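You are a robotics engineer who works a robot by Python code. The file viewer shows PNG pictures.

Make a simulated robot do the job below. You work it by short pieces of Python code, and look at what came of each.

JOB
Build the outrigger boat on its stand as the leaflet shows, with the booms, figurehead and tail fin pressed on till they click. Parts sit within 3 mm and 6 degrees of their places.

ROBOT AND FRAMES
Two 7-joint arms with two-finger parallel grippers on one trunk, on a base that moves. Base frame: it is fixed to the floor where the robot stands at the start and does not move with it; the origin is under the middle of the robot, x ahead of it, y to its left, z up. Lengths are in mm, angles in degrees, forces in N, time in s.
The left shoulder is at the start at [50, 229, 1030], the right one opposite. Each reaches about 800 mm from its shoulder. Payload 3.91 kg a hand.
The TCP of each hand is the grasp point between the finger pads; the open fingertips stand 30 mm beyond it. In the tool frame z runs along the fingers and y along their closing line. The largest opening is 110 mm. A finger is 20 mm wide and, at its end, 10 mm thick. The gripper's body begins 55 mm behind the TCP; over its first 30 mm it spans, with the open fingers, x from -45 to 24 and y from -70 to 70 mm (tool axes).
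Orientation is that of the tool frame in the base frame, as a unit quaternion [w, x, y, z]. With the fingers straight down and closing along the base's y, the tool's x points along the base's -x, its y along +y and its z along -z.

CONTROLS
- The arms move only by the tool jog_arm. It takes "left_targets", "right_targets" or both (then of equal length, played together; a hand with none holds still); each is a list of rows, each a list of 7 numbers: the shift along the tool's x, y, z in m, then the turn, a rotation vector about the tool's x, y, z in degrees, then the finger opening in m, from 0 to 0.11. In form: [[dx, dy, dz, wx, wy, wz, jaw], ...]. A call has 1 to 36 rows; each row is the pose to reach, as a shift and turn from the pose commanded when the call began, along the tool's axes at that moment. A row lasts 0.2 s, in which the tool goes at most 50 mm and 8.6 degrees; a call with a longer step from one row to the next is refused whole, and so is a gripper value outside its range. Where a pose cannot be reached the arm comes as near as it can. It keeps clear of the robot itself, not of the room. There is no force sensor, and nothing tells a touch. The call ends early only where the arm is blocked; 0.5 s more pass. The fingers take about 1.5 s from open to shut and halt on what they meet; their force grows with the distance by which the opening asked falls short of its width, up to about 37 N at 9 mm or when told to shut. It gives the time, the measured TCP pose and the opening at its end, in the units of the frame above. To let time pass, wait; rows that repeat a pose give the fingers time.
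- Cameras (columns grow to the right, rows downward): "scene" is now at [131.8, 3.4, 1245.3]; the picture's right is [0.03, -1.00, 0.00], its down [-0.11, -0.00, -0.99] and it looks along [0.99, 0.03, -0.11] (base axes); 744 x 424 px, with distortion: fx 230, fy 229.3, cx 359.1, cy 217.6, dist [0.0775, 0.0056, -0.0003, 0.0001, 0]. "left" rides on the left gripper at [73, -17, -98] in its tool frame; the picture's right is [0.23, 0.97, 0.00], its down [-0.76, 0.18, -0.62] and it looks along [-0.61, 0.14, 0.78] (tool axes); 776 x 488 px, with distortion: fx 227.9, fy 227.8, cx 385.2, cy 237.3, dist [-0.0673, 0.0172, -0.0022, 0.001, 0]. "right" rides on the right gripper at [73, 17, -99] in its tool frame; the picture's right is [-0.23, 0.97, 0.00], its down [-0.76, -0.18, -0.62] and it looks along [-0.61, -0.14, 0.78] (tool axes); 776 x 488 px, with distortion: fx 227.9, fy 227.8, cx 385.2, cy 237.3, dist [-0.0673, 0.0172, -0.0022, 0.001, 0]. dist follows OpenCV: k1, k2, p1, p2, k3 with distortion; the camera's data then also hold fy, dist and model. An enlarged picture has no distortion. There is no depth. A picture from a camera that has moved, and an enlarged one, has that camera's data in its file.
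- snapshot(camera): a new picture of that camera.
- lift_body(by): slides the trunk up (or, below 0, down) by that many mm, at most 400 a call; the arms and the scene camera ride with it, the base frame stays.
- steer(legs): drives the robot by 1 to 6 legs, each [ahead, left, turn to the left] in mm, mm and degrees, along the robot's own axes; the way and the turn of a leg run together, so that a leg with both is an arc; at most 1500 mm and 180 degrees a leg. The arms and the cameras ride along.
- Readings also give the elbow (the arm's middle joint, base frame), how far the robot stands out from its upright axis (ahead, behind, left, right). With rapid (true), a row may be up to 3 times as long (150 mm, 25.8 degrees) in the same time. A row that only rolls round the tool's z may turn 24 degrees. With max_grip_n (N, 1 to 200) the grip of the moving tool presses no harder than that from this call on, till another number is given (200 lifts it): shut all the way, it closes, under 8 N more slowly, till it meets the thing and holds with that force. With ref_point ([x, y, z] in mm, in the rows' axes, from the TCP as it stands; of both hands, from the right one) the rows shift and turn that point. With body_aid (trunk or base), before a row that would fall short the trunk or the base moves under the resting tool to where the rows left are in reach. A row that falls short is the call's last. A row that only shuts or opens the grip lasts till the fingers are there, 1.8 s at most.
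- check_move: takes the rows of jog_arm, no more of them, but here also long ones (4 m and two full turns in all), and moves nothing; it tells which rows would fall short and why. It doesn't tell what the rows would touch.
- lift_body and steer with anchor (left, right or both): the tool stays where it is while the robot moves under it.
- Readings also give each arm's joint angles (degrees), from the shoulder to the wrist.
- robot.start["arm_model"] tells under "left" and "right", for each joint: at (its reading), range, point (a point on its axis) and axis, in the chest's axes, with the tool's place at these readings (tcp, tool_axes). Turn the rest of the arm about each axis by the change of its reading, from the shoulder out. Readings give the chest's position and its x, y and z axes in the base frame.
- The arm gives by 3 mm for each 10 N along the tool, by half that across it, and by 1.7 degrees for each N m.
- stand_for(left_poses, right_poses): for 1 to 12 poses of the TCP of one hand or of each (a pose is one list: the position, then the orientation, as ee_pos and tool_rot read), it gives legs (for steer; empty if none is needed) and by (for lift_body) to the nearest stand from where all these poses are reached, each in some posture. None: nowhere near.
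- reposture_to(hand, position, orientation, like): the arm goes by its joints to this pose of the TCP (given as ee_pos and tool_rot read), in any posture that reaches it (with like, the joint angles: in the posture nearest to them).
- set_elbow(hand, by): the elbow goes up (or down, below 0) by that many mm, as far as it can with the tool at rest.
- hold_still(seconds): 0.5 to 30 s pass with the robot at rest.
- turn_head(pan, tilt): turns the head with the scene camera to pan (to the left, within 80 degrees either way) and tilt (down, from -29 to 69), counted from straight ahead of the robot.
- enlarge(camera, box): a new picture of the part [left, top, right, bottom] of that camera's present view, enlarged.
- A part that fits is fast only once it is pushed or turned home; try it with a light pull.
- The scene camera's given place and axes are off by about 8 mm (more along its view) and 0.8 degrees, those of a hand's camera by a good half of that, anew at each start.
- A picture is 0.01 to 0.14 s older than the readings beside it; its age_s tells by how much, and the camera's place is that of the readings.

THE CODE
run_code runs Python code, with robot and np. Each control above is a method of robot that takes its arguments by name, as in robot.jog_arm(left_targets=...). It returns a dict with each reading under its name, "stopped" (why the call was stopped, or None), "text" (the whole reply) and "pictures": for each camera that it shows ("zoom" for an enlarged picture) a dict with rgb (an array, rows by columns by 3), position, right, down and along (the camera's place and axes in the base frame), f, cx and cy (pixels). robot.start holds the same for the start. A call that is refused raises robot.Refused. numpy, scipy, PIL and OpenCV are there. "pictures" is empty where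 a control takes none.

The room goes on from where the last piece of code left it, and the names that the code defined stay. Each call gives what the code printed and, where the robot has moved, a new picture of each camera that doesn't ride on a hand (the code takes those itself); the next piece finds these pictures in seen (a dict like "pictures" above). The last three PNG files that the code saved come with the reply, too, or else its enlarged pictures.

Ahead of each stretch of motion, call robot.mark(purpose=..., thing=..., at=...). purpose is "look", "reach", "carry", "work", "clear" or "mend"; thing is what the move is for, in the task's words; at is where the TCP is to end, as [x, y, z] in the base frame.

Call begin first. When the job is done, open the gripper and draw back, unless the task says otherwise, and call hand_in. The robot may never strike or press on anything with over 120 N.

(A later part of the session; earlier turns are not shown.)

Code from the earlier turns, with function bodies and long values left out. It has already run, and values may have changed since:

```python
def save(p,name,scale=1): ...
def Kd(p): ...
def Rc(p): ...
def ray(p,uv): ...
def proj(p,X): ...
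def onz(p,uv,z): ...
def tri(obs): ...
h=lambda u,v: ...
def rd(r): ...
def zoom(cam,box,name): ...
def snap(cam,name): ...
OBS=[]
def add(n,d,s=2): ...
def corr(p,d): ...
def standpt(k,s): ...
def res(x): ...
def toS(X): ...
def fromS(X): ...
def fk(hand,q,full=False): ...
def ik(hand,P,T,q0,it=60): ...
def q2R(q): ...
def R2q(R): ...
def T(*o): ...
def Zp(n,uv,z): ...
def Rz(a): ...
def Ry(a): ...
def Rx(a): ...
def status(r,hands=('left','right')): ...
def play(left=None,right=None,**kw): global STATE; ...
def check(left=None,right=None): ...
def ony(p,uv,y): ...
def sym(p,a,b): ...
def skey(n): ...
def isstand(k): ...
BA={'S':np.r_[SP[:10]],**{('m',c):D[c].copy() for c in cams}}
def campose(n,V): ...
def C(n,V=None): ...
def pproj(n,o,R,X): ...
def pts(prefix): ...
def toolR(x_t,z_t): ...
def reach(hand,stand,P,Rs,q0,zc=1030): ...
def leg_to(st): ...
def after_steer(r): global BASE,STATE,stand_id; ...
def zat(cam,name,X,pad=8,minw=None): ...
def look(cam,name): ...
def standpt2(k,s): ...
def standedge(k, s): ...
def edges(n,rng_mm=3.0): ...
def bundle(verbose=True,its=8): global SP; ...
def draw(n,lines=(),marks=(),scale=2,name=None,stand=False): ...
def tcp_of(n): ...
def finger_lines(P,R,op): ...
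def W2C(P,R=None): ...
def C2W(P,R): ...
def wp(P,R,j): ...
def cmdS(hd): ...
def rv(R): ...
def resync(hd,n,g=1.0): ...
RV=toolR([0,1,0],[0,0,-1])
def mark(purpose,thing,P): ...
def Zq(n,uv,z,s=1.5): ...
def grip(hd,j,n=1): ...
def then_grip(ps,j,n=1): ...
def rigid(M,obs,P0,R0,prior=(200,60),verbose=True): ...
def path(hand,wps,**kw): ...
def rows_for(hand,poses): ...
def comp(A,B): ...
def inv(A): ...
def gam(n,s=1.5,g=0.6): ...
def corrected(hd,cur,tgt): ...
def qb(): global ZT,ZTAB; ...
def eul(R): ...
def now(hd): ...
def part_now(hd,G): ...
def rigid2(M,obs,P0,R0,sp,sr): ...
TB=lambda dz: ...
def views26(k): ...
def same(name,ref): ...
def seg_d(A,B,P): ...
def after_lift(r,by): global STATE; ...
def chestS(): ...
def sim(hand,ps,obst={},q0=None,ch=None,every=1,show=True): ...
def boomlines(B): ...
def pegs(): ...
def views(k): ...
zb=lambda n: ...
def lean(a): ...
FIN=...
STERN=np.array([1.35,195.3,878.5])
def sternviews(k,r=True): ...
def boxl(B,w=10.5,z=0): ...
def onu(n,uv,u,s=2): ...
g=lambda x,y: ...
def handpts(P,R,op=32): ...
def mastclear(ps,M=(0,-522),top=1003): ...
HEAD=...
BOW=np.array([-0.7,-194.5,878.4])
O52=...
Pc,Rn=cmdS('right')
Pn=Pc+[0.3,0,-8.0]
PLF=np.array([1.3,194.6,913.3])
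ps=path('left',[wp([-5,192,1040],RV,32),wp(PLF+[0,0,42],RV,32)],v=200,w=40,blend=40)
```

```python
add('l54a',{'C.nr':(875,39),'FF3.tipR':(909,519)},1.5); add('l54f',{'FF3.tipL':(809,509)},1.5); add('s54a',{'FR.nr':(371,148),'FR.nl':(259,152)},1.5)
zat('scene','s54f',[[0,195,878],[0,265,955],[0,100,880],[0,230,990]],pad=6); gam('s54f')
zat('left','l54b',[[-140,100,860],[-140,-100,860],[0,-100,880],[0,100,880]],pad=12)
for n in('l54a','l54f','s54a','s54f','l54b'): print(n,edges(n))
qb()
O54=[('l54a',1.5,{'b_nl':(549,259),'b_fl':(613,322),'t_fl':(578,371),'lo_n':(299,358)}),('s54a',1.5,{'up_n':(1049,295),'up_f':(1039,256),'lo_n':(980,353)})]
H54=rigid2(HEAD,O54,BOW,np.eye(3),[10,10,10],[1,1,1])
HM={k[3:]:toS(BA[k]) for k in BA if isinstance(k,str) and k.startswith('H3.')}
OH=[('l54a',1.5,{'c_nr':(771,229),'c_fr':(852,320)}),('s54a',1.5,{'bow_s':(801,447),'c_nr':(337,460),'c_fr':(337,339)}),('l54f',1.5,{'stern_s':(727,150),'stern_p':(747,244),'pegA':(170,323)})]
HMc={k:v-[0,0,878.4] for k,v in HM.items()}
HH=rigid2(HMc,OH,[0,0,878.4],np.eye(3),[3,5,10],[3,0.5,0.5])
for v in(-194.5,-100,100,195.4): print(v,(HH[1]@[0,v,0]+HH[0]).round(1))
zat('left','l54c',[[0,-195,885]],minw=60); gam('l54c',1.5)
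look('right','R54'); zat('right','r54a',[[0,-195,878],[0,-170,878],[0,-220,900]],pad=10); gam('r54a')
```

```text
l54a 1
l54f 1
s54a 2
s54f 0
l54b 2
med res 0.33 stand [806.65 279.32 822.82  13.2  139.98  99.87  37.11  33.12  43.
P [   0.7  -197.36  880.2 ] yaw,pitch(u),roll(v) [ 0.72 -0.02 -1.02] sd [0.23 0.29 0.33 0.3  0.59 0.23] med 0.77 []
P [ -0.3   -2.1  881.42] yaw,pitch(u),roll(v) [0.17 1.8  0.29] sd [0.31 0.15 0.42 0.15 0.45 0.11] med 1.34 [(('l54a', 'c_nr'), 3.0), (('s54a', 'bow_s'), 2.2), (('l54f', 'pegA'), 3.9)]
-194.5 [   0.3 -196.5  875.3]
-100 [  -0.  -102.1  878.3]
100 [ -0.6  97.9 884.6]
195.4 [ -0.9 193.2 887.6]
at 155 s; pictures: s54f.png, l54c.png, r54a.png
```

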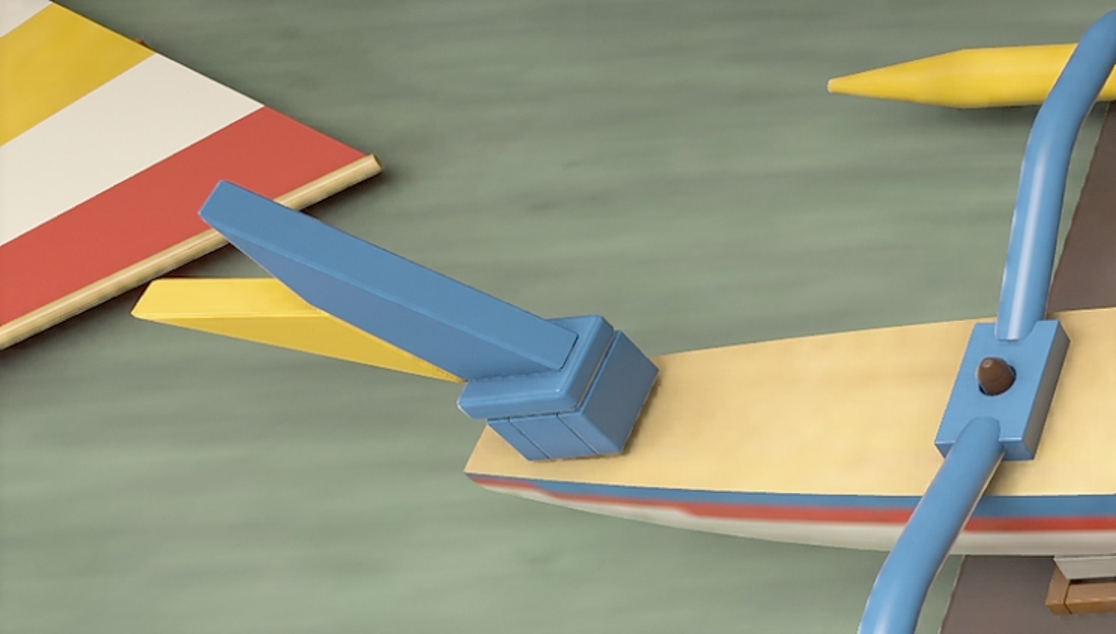

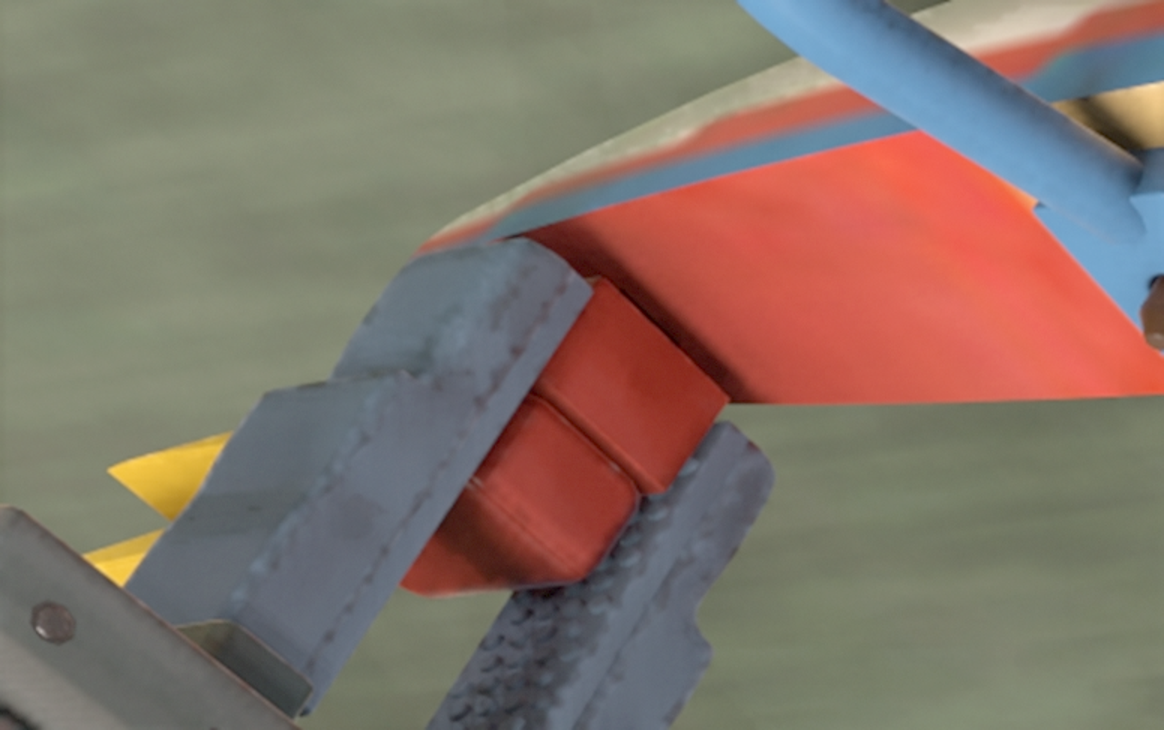

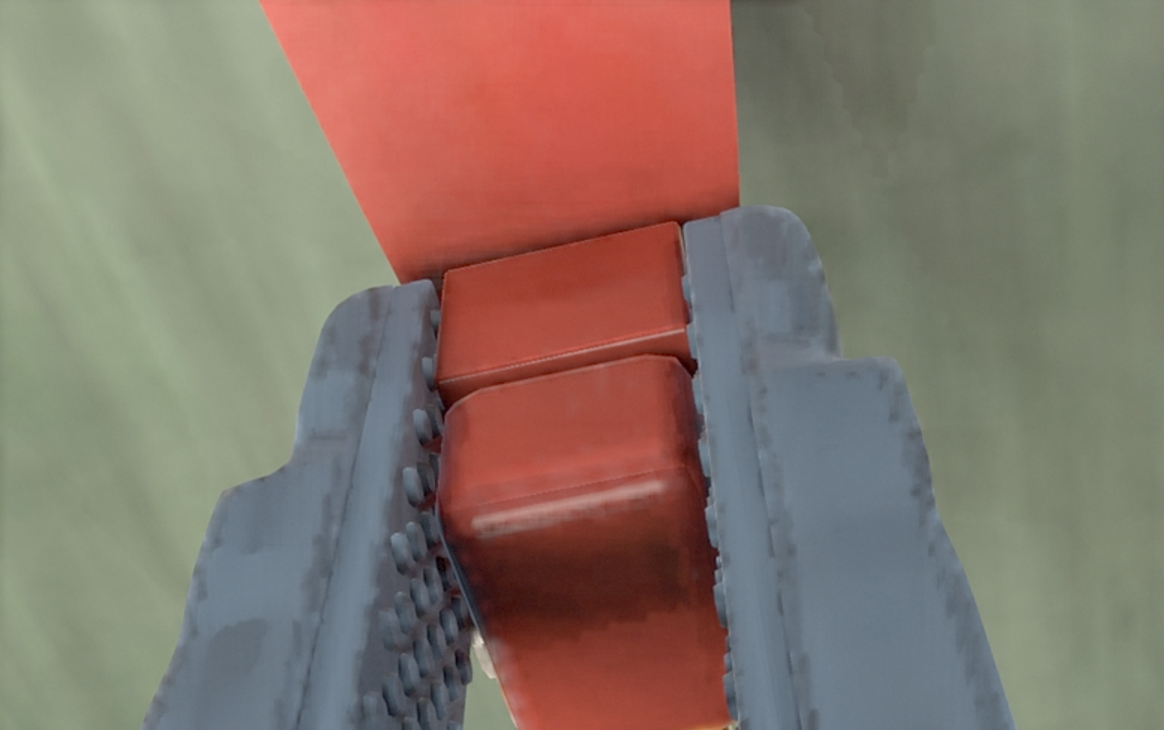

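```python
O54f=[('s54f',1.5,{'bn':(198,213),'bf':(221,179),'yn':(130,316),'yf':(151,279),'b_nl':(532,460),'b_nr':(621,454),'b_fr':(660,369)}),('l54f',1.5,{'b_nl':(653,169),'b_nr':(549,190),'yn':(958,358),'yf':(962,394),'bf':(777,548)})]
F54=rigid2(FIN,O54f,STERN+[0,0,9],np.eye(3),[10,10,10],[3,3,3])
Pc,Rn=cmdS('right')
pl=path('left',[wp([-5,192,1040],RV,32),wp(PLF+[0,0,44],RV,32)],v=200,w=40,blend=40)
pr=path('right',[wp(Pc+[0,0,3.5],Rn,0)],v=10)
if check(left=pl,right=pr):
    mark('reach','tail fin',PLF)
    play(left=pl,right=pr)
    look('left','L55'); look('scene','S55'); look('right','R55')
    zat('left','l55f',[[0,195,878],[0,265,935],[0,170,900],[0,230,970]],pad=20); gam('l55f')
    zat('scene','s55f',[[0,195,878],[0,265,955],[0,100,880],[0,230,990]],pad=6); gam('s55f')
    zat('scene','s55a',[[0,-195,878],[0,-275,940],[0,-100,880],[0,-50,900]],pad=6); gam('s55a')
```

```text
P [ -0.44 192.71 890.34] yaw,pitch(u),roll(v) [0.23 0.05 1.07] sd [0.18 0.13 0.15 0.12 0.18 0.21] med 1.24 [(('s54f', 'b_fr'), 2.7), (('l54f', 'b_nl'), 2.9)]
13 rows: every row is in reach
t=158.2 stopped=None
 left: S=[  1.51 195.91 955.6 ] err(S)=[-0.08  1.79 -1.7 ] rot=[-0.32 -0.04  0.35] open=32.7 q=[91.6, 27.5, -102.6, 84.2, 92.8, -78.3, -62.4] elbow=[-267.64  315.31 1205.8 ]
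 right: S=[  -0.84 -193.03  914.6 ] err(S)=[ 0.13 -1.69 -0.05] rot=[-0.1   0.02  0.09] open=21.7 q=[85.0, 59.5, -105.8, 130.3, -105.1, 77.6, 11.8] elbow=[  43.99 -477.07 1180.9 ]
 chest=[463.7, 34.1, 1199.6] base=[464.4, 38.5, 42.0]
["left joints allow a turn about the tool's z of: [110.0, -230.0]", "right joints allow a turn about the tool's z of: [160.0, -180.0]"]
at 158 s; pictures: scene, l55f.png, s55f.png, s55a.png
```

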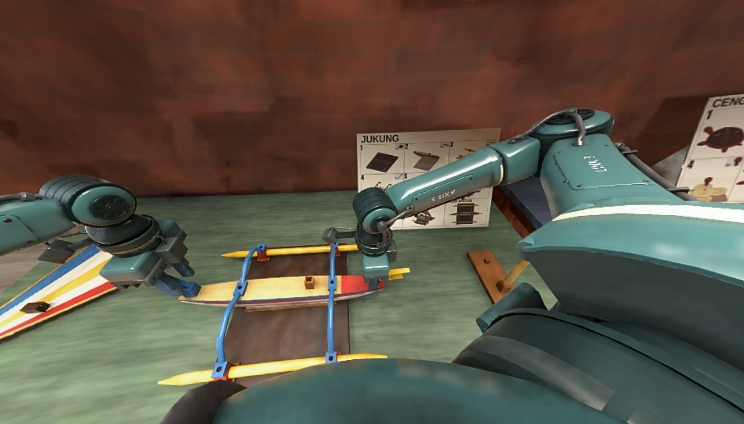

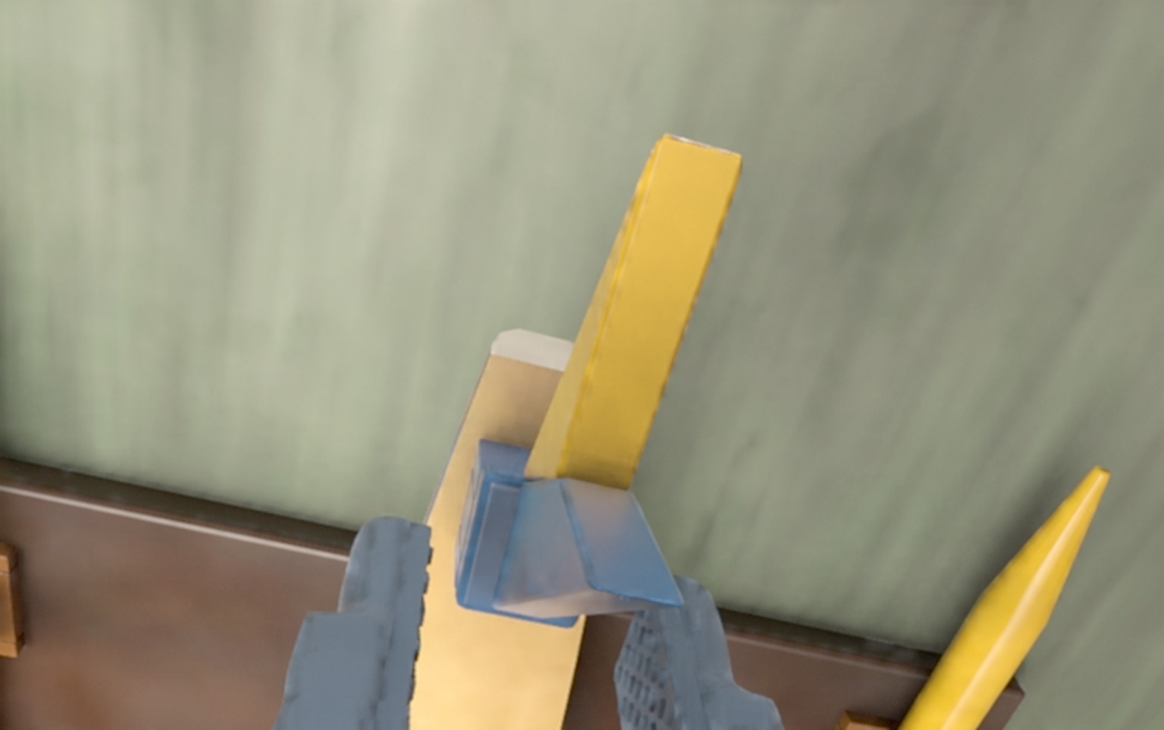

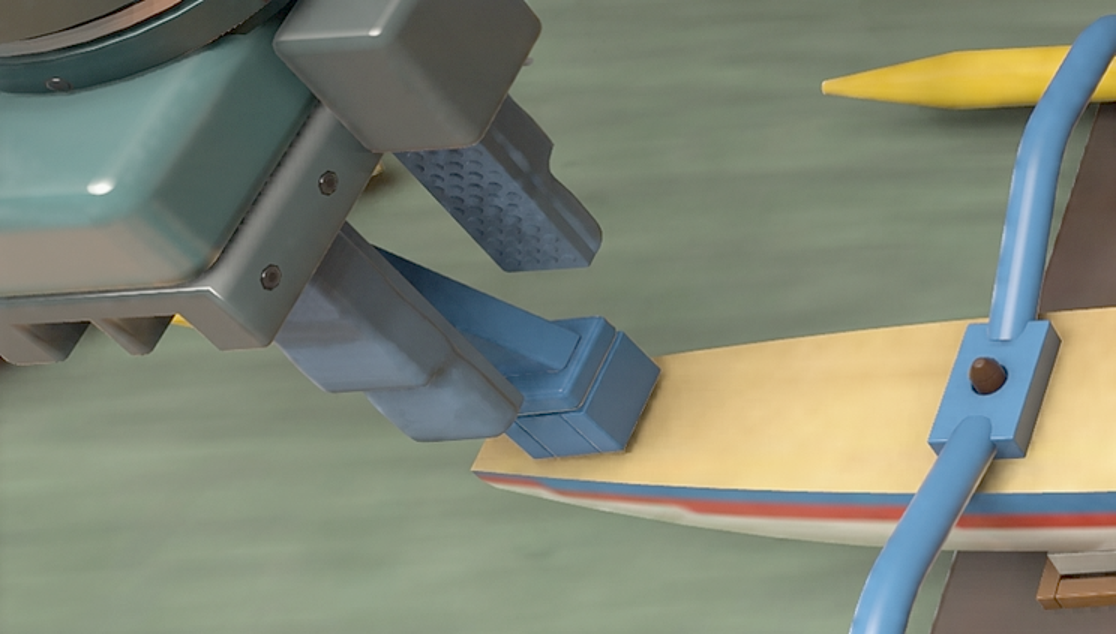

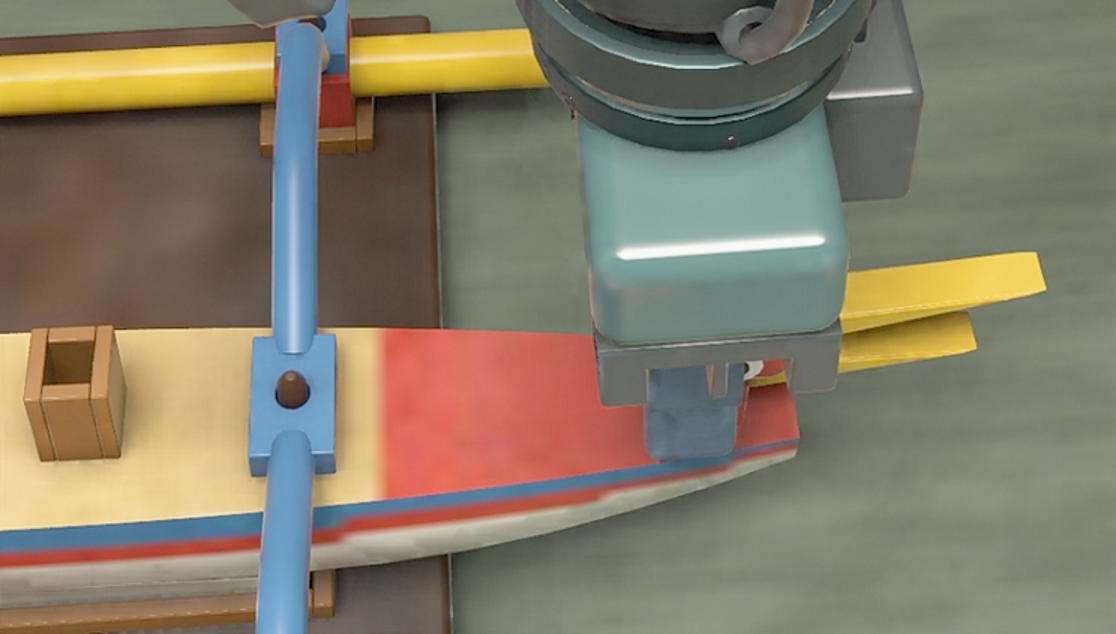

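```python
add('l55f',{'FF3.tipL':(1099,469),'FL.nl':(846,712)},1.5); add('s55f',{'FF3.tipL':(822,88),'C.nl':(1037,598)},1.5)
zat('left','l55b',[[-140,100,860],[-140,210,836],[-140,60,820]],pad=12)
for n in('l55f','s55f','s55a','l55b'): print(n,edges(n))
qb()
O55=[('l55f',1.5,{'bn':(589,585),'bf':(682,604),'yn':(666,133),'yf':(742,154),'b_nl':(481,438)}),('s55f',1.5,{'b_nl':(535,459),'b_nr':(624,452),'b_fr':(661,367)})]
F55=rigid2(FIN,O55,F54[0],F54[1],[10,10,10],[2,2,2])
T55=tcp_of('l55f'); print(T55[0],cmdS('left')[0],rv(T55[1]@RV.T))
print('blade tip',F55[1]@FIN['bn']+F55[0])
draw('s55f',lines=boxl(F55)+finger_lines(*T55,32.5),scale=2,stand=True)
```

```text
l55f 0
s55f 1
s55a 3
l55b 0
med res 0.33 stand [806.49 279.26 822.86  13.2  139.95  99.84  37.11  33.11  43.
  bad l55f [('FL.nl', np.float64(6.5))] 0/0 edges
  bad s55f [('C.nl', np.float64(3.0))] 0/1 edges
  bad s55a [] 2/3 edges
P [  1.54 193.44 887.13] yaw,pitch(u),roll(v) [-0.73 -0.5   0.99] sd [0.16 0.14 0.25 0.13 0.19 0.2 ] med 1.54 [(('l55f', 'bn'), 4.7), (('s55f', 'b_nl'), 2.2), (('s55f', 'b_fr'), 3.5)]
[  1.26 195.22 955.07] [  1.3  194.48 957.3 ] [-0.23  0.1   0.3 ]
blade tip [ -0.61 229.97 978.28]
at 158 s; pictures: s55f_o.png
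```

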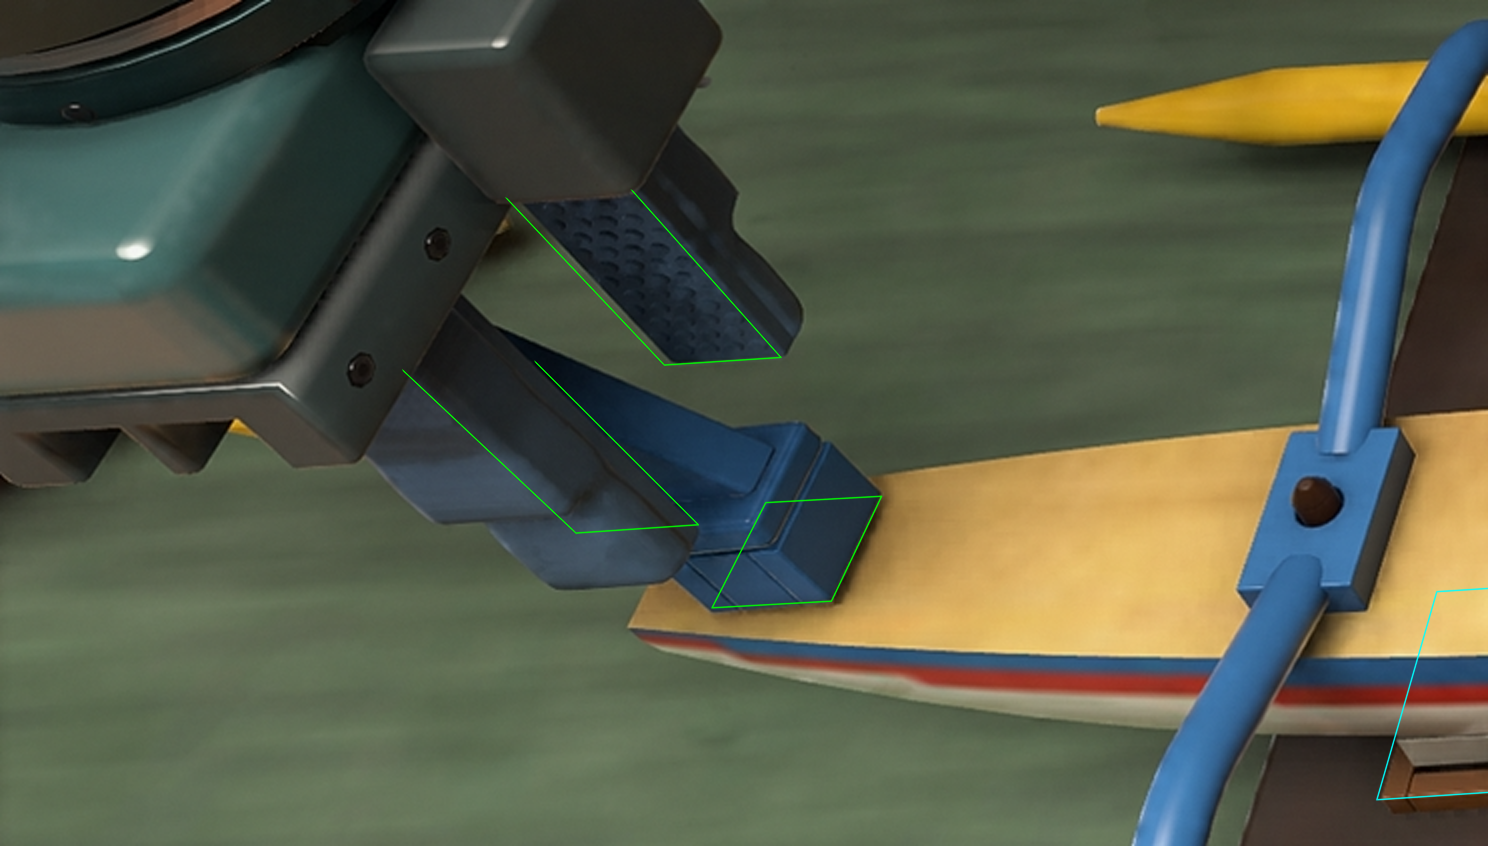

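```python
OBS[:]=[o for o in OBS if not(o[0]=='l55f' and o[1]=='FL.nl')]
tg=np.array([1.3,192.6,923.6])
mark('reach','tail fin',tg)
play(left=then_grip(path('left',[wp(tg,RV,32)],v=70),0,1))
def endviews(k):
    look('left',f'L{k}'); look('scene',f'S{k}'); look('right',f'R{k}')
    zat('left',f'l{k}f',[[0,195,878],[0,265,935],[0,170,900],[0,230,970]],pad=20); gam(f'l{k}f')
    zat('scene',f's{k}f',[[0,195,878],[0,265,955],[0,100,880],[0,230,990]],pad=6); gam(f's{k}f')
    zat('scene',f's{k}a',[[0,-195,878],[0,-275,940],[0,-100,880],[0,-50,900]],pad=6); gam(f's{k}a')
    zat('right',f'r{k}a',[[0,-195,878],[0,-170,878],[0,-220,900]],pad=10)
endviews(56)
```

```text
t=159.9 stopped=None
 left: S=[  0.99 193.32 924.1 ] err(S)=[-0.8   1.06  0.5 ] rot=[ 0.02 -0.16 -0.24] open=21.2 q=[88.4, 26.7, -103.4, 83.1, 90.3, -75.7, -62.6] elbow=[-267.01  312.79 1189.2 ]
 chest=[463.7, 34.1, 1199.6] base=[464.4, 38.5, 42.0]
["left joints allow a turn about the tool's z of: [110.0, -230.0]"]
at 160 s; pictures: scene, l56f.png, s56f.png, s56a.png
```

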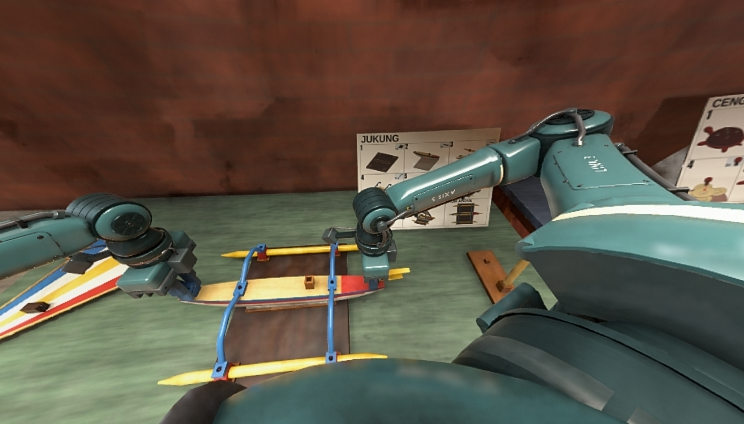

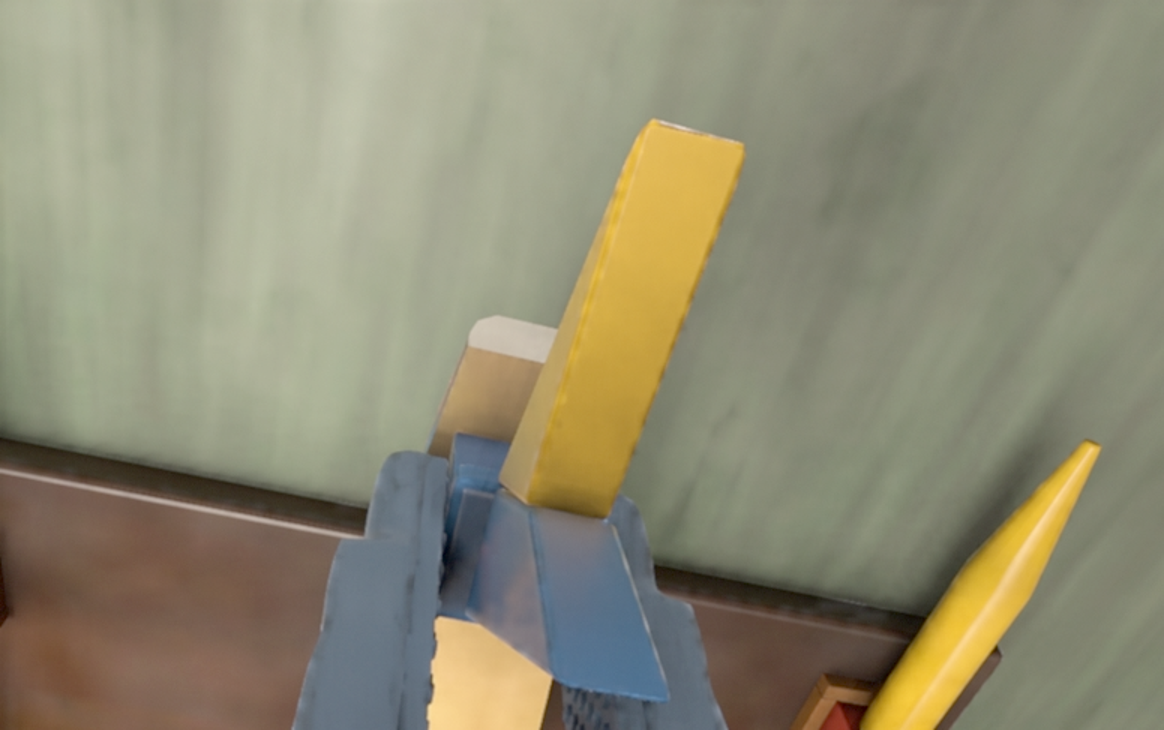

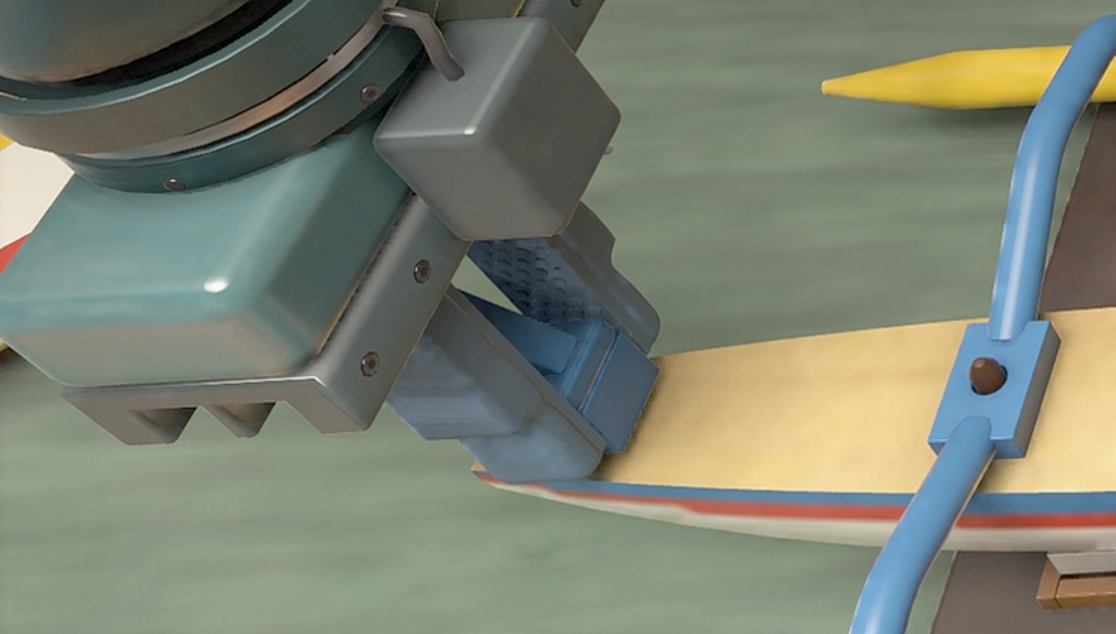

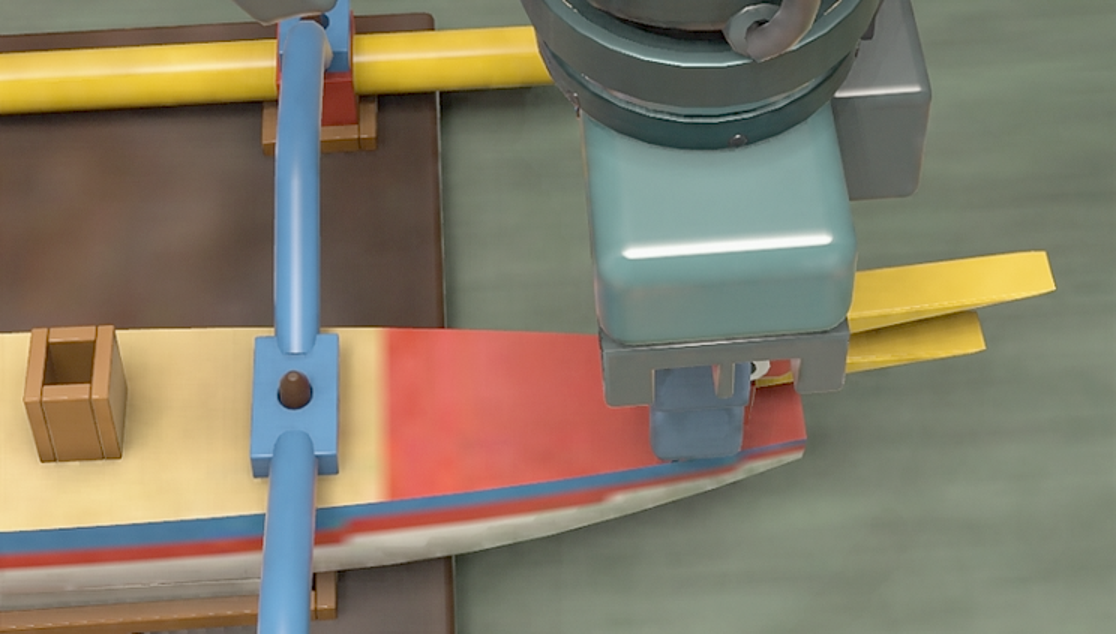

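```python
Pl,Rl=cmdS('left'); Pr_,Rr_=cmdS('right')
mark('work','tail fin',[Pl[0],Pl[1]+1.7,914])
play(left=path('left',[wp([Pl[0],Pl[1]+1.7,914.0],Rl,0)],v=16),right=path('right',[wp([Pr_[0],Pr_[1],913.0],Rr_,0)],v=2))
endviews(57)
```

```text
t=161.4 stopped=None
 left: S=[  0.44 194.48 913.6 ] err(S)=[-1.35  0.52 -0.4 ] rot=[ 0.25 -0.05 -0.08] open=21.6 q=[87.4, 26.5, -103.8, 82.4, 89.4, -75.0, -62.8] elbow=[-263.4   308.04 1184.9 ]
 right: S=[  -0.21 -191.37  915.8 ] err(S)=[ 0.61 -0.06  2.8 ] rot=[ 0.15 -0.03  0.25] open=21.7 q=[85.0, 59.5, -105.6, 130.3, -104.9, 77.5, 11.6] elbow=[  44.11 -477.05 1180.9 ]
 chest=[463.4, 36.0, 1200.4] base=[464.4, 38.5, 42.0]
["left joints allow a turn about the tool's z of: [100.0, -230.0]", "right joints allow a turn about the tool's z of: [160.0, -180.0]"]
at 161 s; pictures: scene, l57f.png, s57f.png, s57a.png
```

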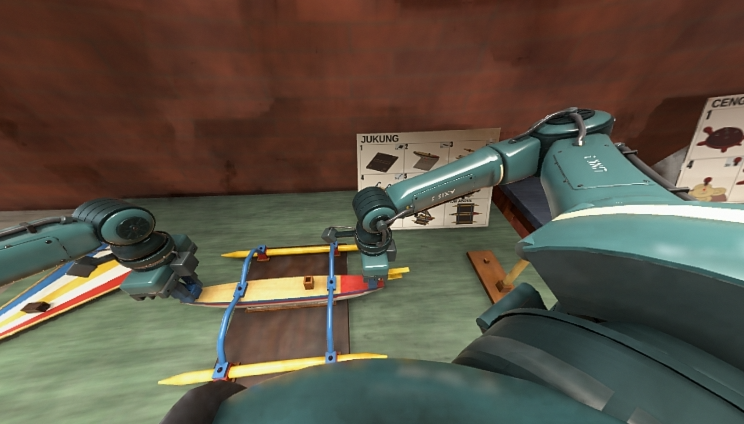

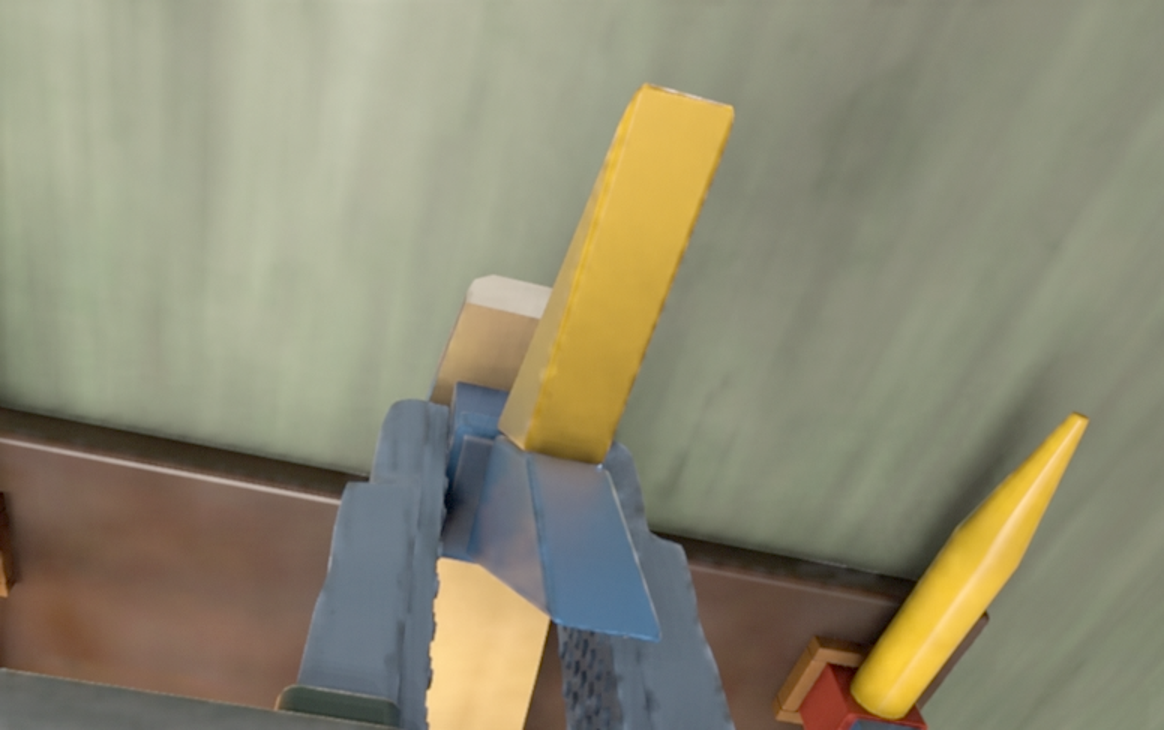

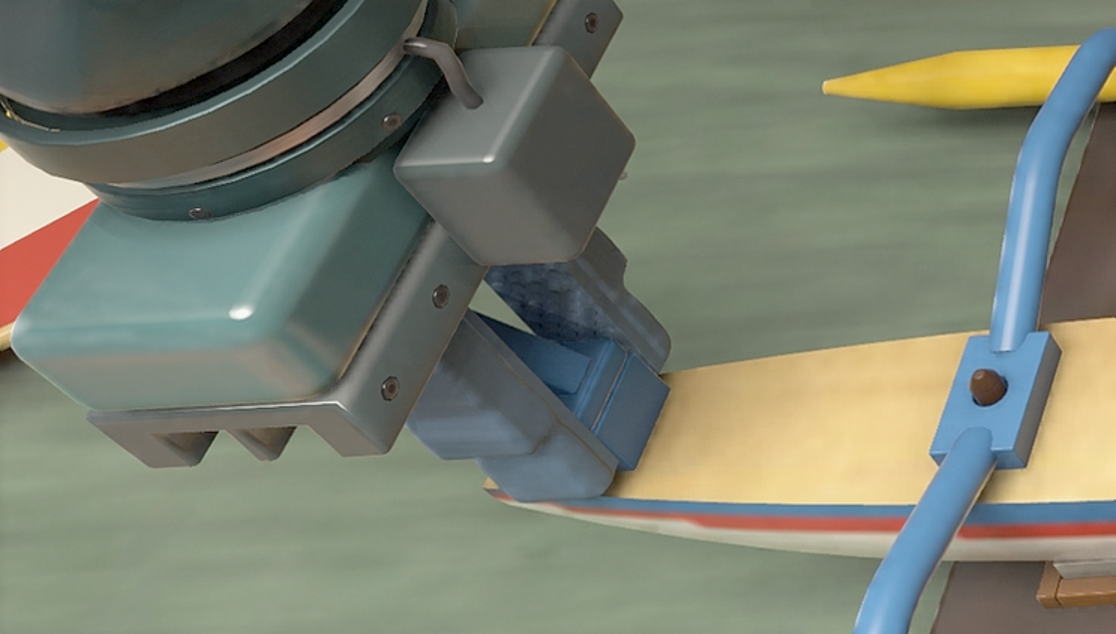

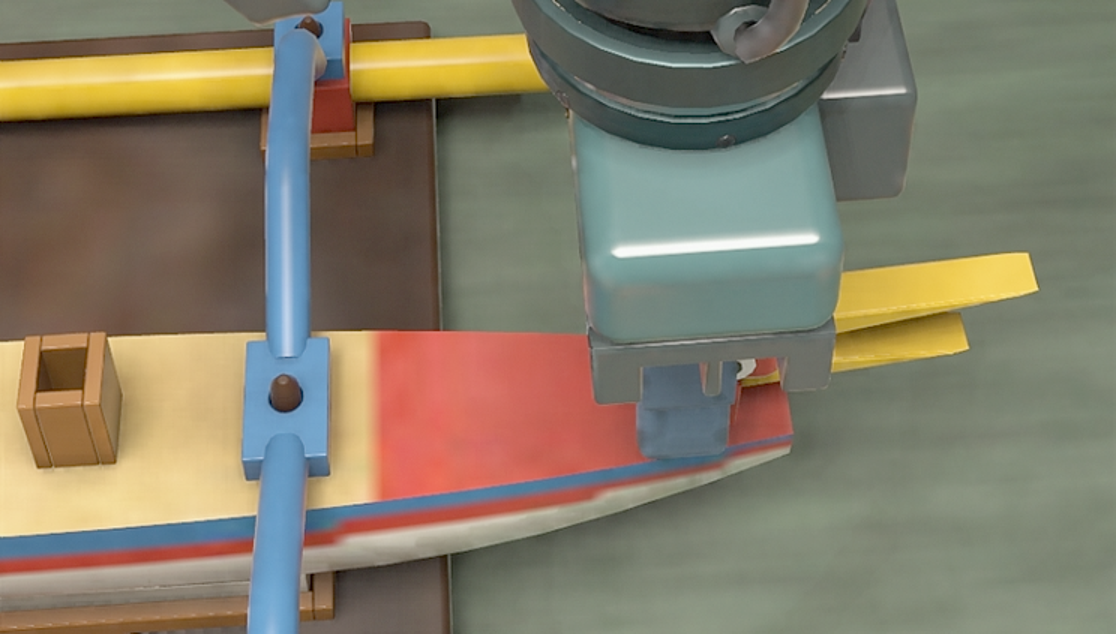

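```python
Pl,Rl=cmdS('left'); Pr_,Rr_=cmdS('right')
mark('work','figurehead and tail fin',[Pr_[0],Pr_[1],911])
play(left=path('left',[wp([Pl[0],Pl[1],902.5],Rl,0)],v=15),right=path('right',[wp([Pr_[0],Pr_[1],900.3],Rr_,0)],v=16.5))
endviews(58); gam('r58a')
```

```text
t=162.7 stopped=None
 left: S=[  2.34 193.83 914.  ] err(S)=[ 0.55 -0.13 11.5 ] rot=[ 0.5  -0.11 -0.24] open=21.6 q=[87.0, 26.0, -103.7, 81.8, 89.1, -75.0, -62.9] elbow=[-265.82  307.79 1182.3 ]
 right: S=[  -0.52 -191.4   911.8 ] err(S)=[ 0.3  -0.09 11.5 ] rot=[ 0.03 -0.37  0.18] open=21.9 q=[84.2, 59.0, -105.8, 129.6, -105.9, 77.2, 11.7] elbow=[  41.71 -471.97 1178.7 ]
 chest=[461.4, 33.9, 1201.0] base=[464.4, 38.5, 42.0]
["left joints allow a turn about the tool's z of: [100.0, -230.0]", "right joints allow a turn about the tool's z of: [160.0, -190.0]"]
at 163 s; pictures: scene, s58f.png, s58a.png, r58a.png
```

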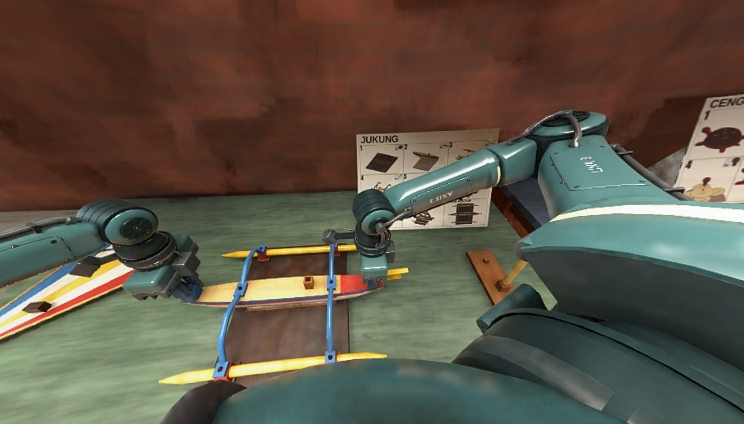

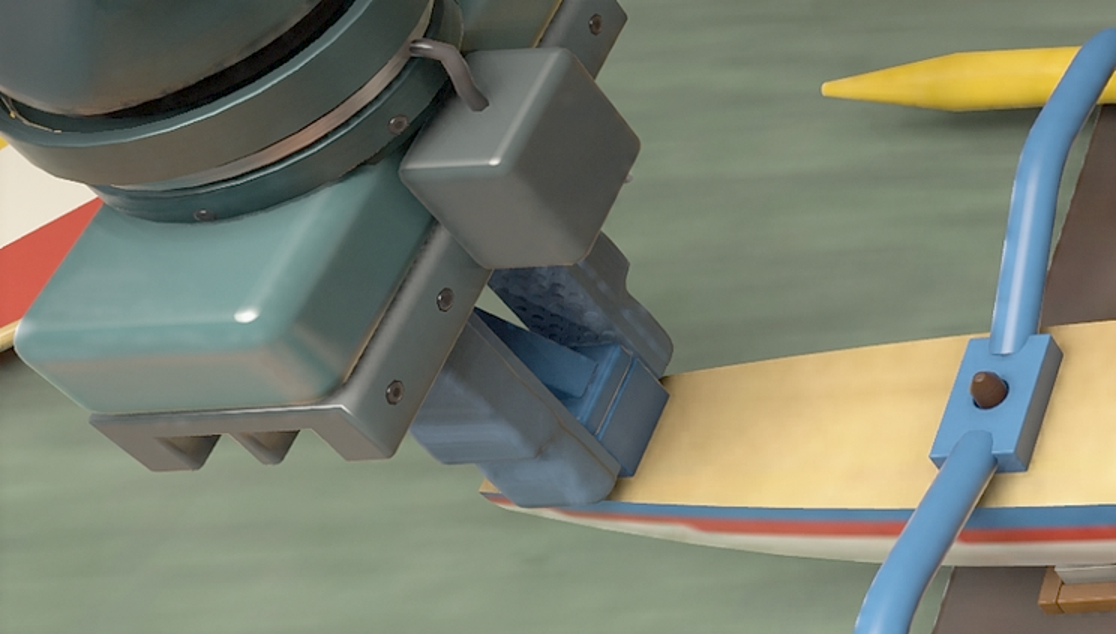

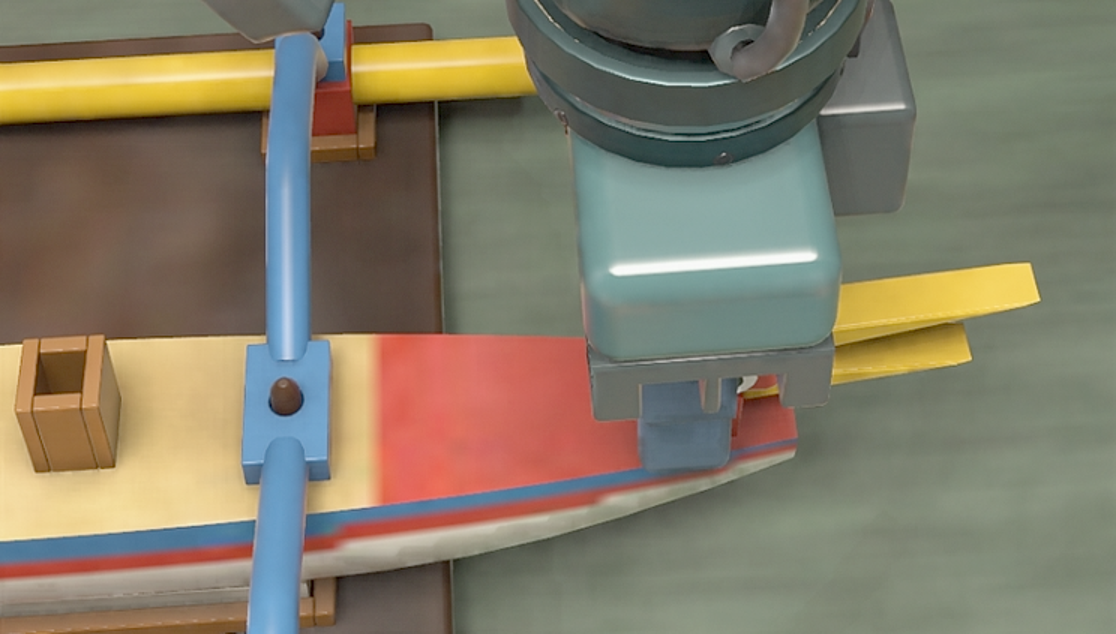

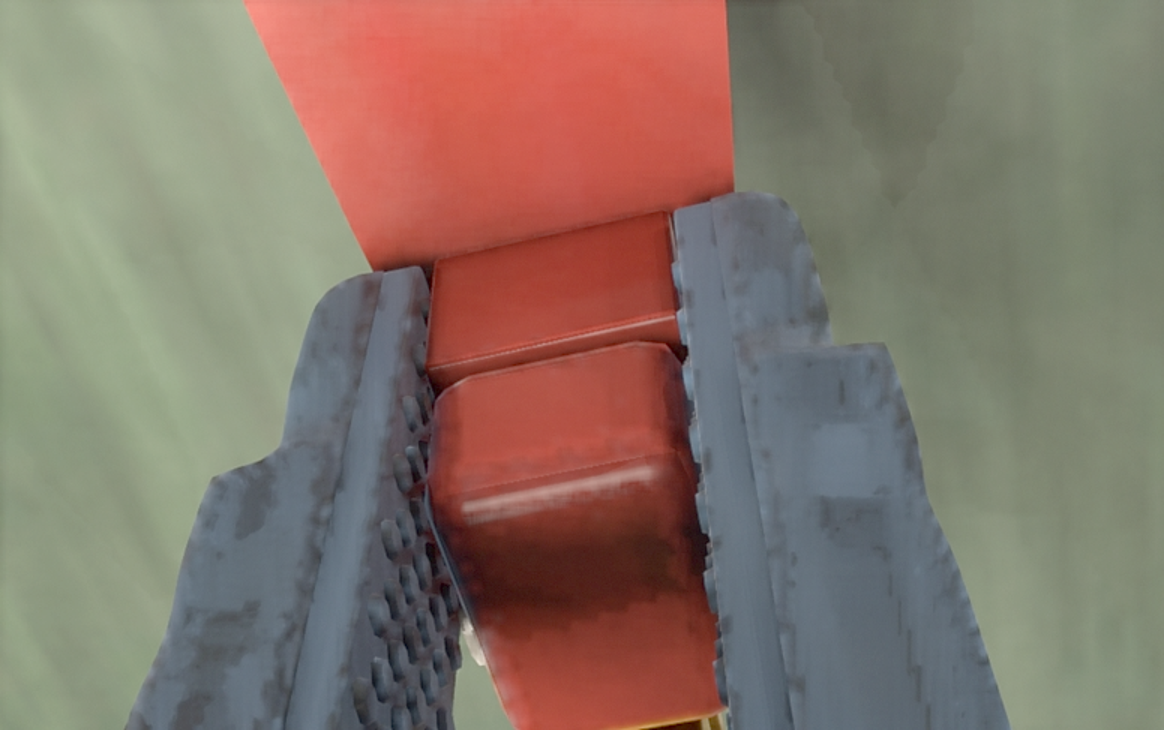

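```python
Pl,Rl=cmdS('left'); Pr_,Rr_=cmdS('right')
mark('work','figurehead and tail fin',[Pr_[0],Pr_[1],915.3])
play(left=path('left',[wp([Pl[0],Pl[1],917.5],Rl,0)],v=19),right=path('right',[wp([Pr_[0],Pr_[1],915.3],Rr_,0)],v=19))
endviews(59); gam('r59a')
```

```text
t=164.4 stopped=None
 left: S=[  1.78 194.06 916.1 ] err(S)=[-0.01  0.1  -1.4 ] rot=[-0.11  0.23 -0.08] open=21.6 q=[87.3, 26.1, -104.0, 81.9, 89.9, -74.9, -63.1] elbow=[-263.29  307.6  1184.1 ]
 right: S=[  -0.03 -190.6   917.4 ] err(S)=[0.8  0.72 2.1 ] rot=[-0.03  0.11  0.25] open=21.4 q=[84.5, 59.4, -105.3, 130.1, -105.2, 77.6, 11.6] elbow=[  40.71 -474.92 1179.7 ]
 chest=[462.9, 34.8, 1202.3] base=[464.4, 38.5, 42.0]
["left joints allow a turn about the tool's z of: [110.0, -230.0]", "right joints allow a turn about the tool's z of: [160.0, -180.0]"]
at 164 s; pictures: scene, s59f.png, s59a.png, r59a.png
```

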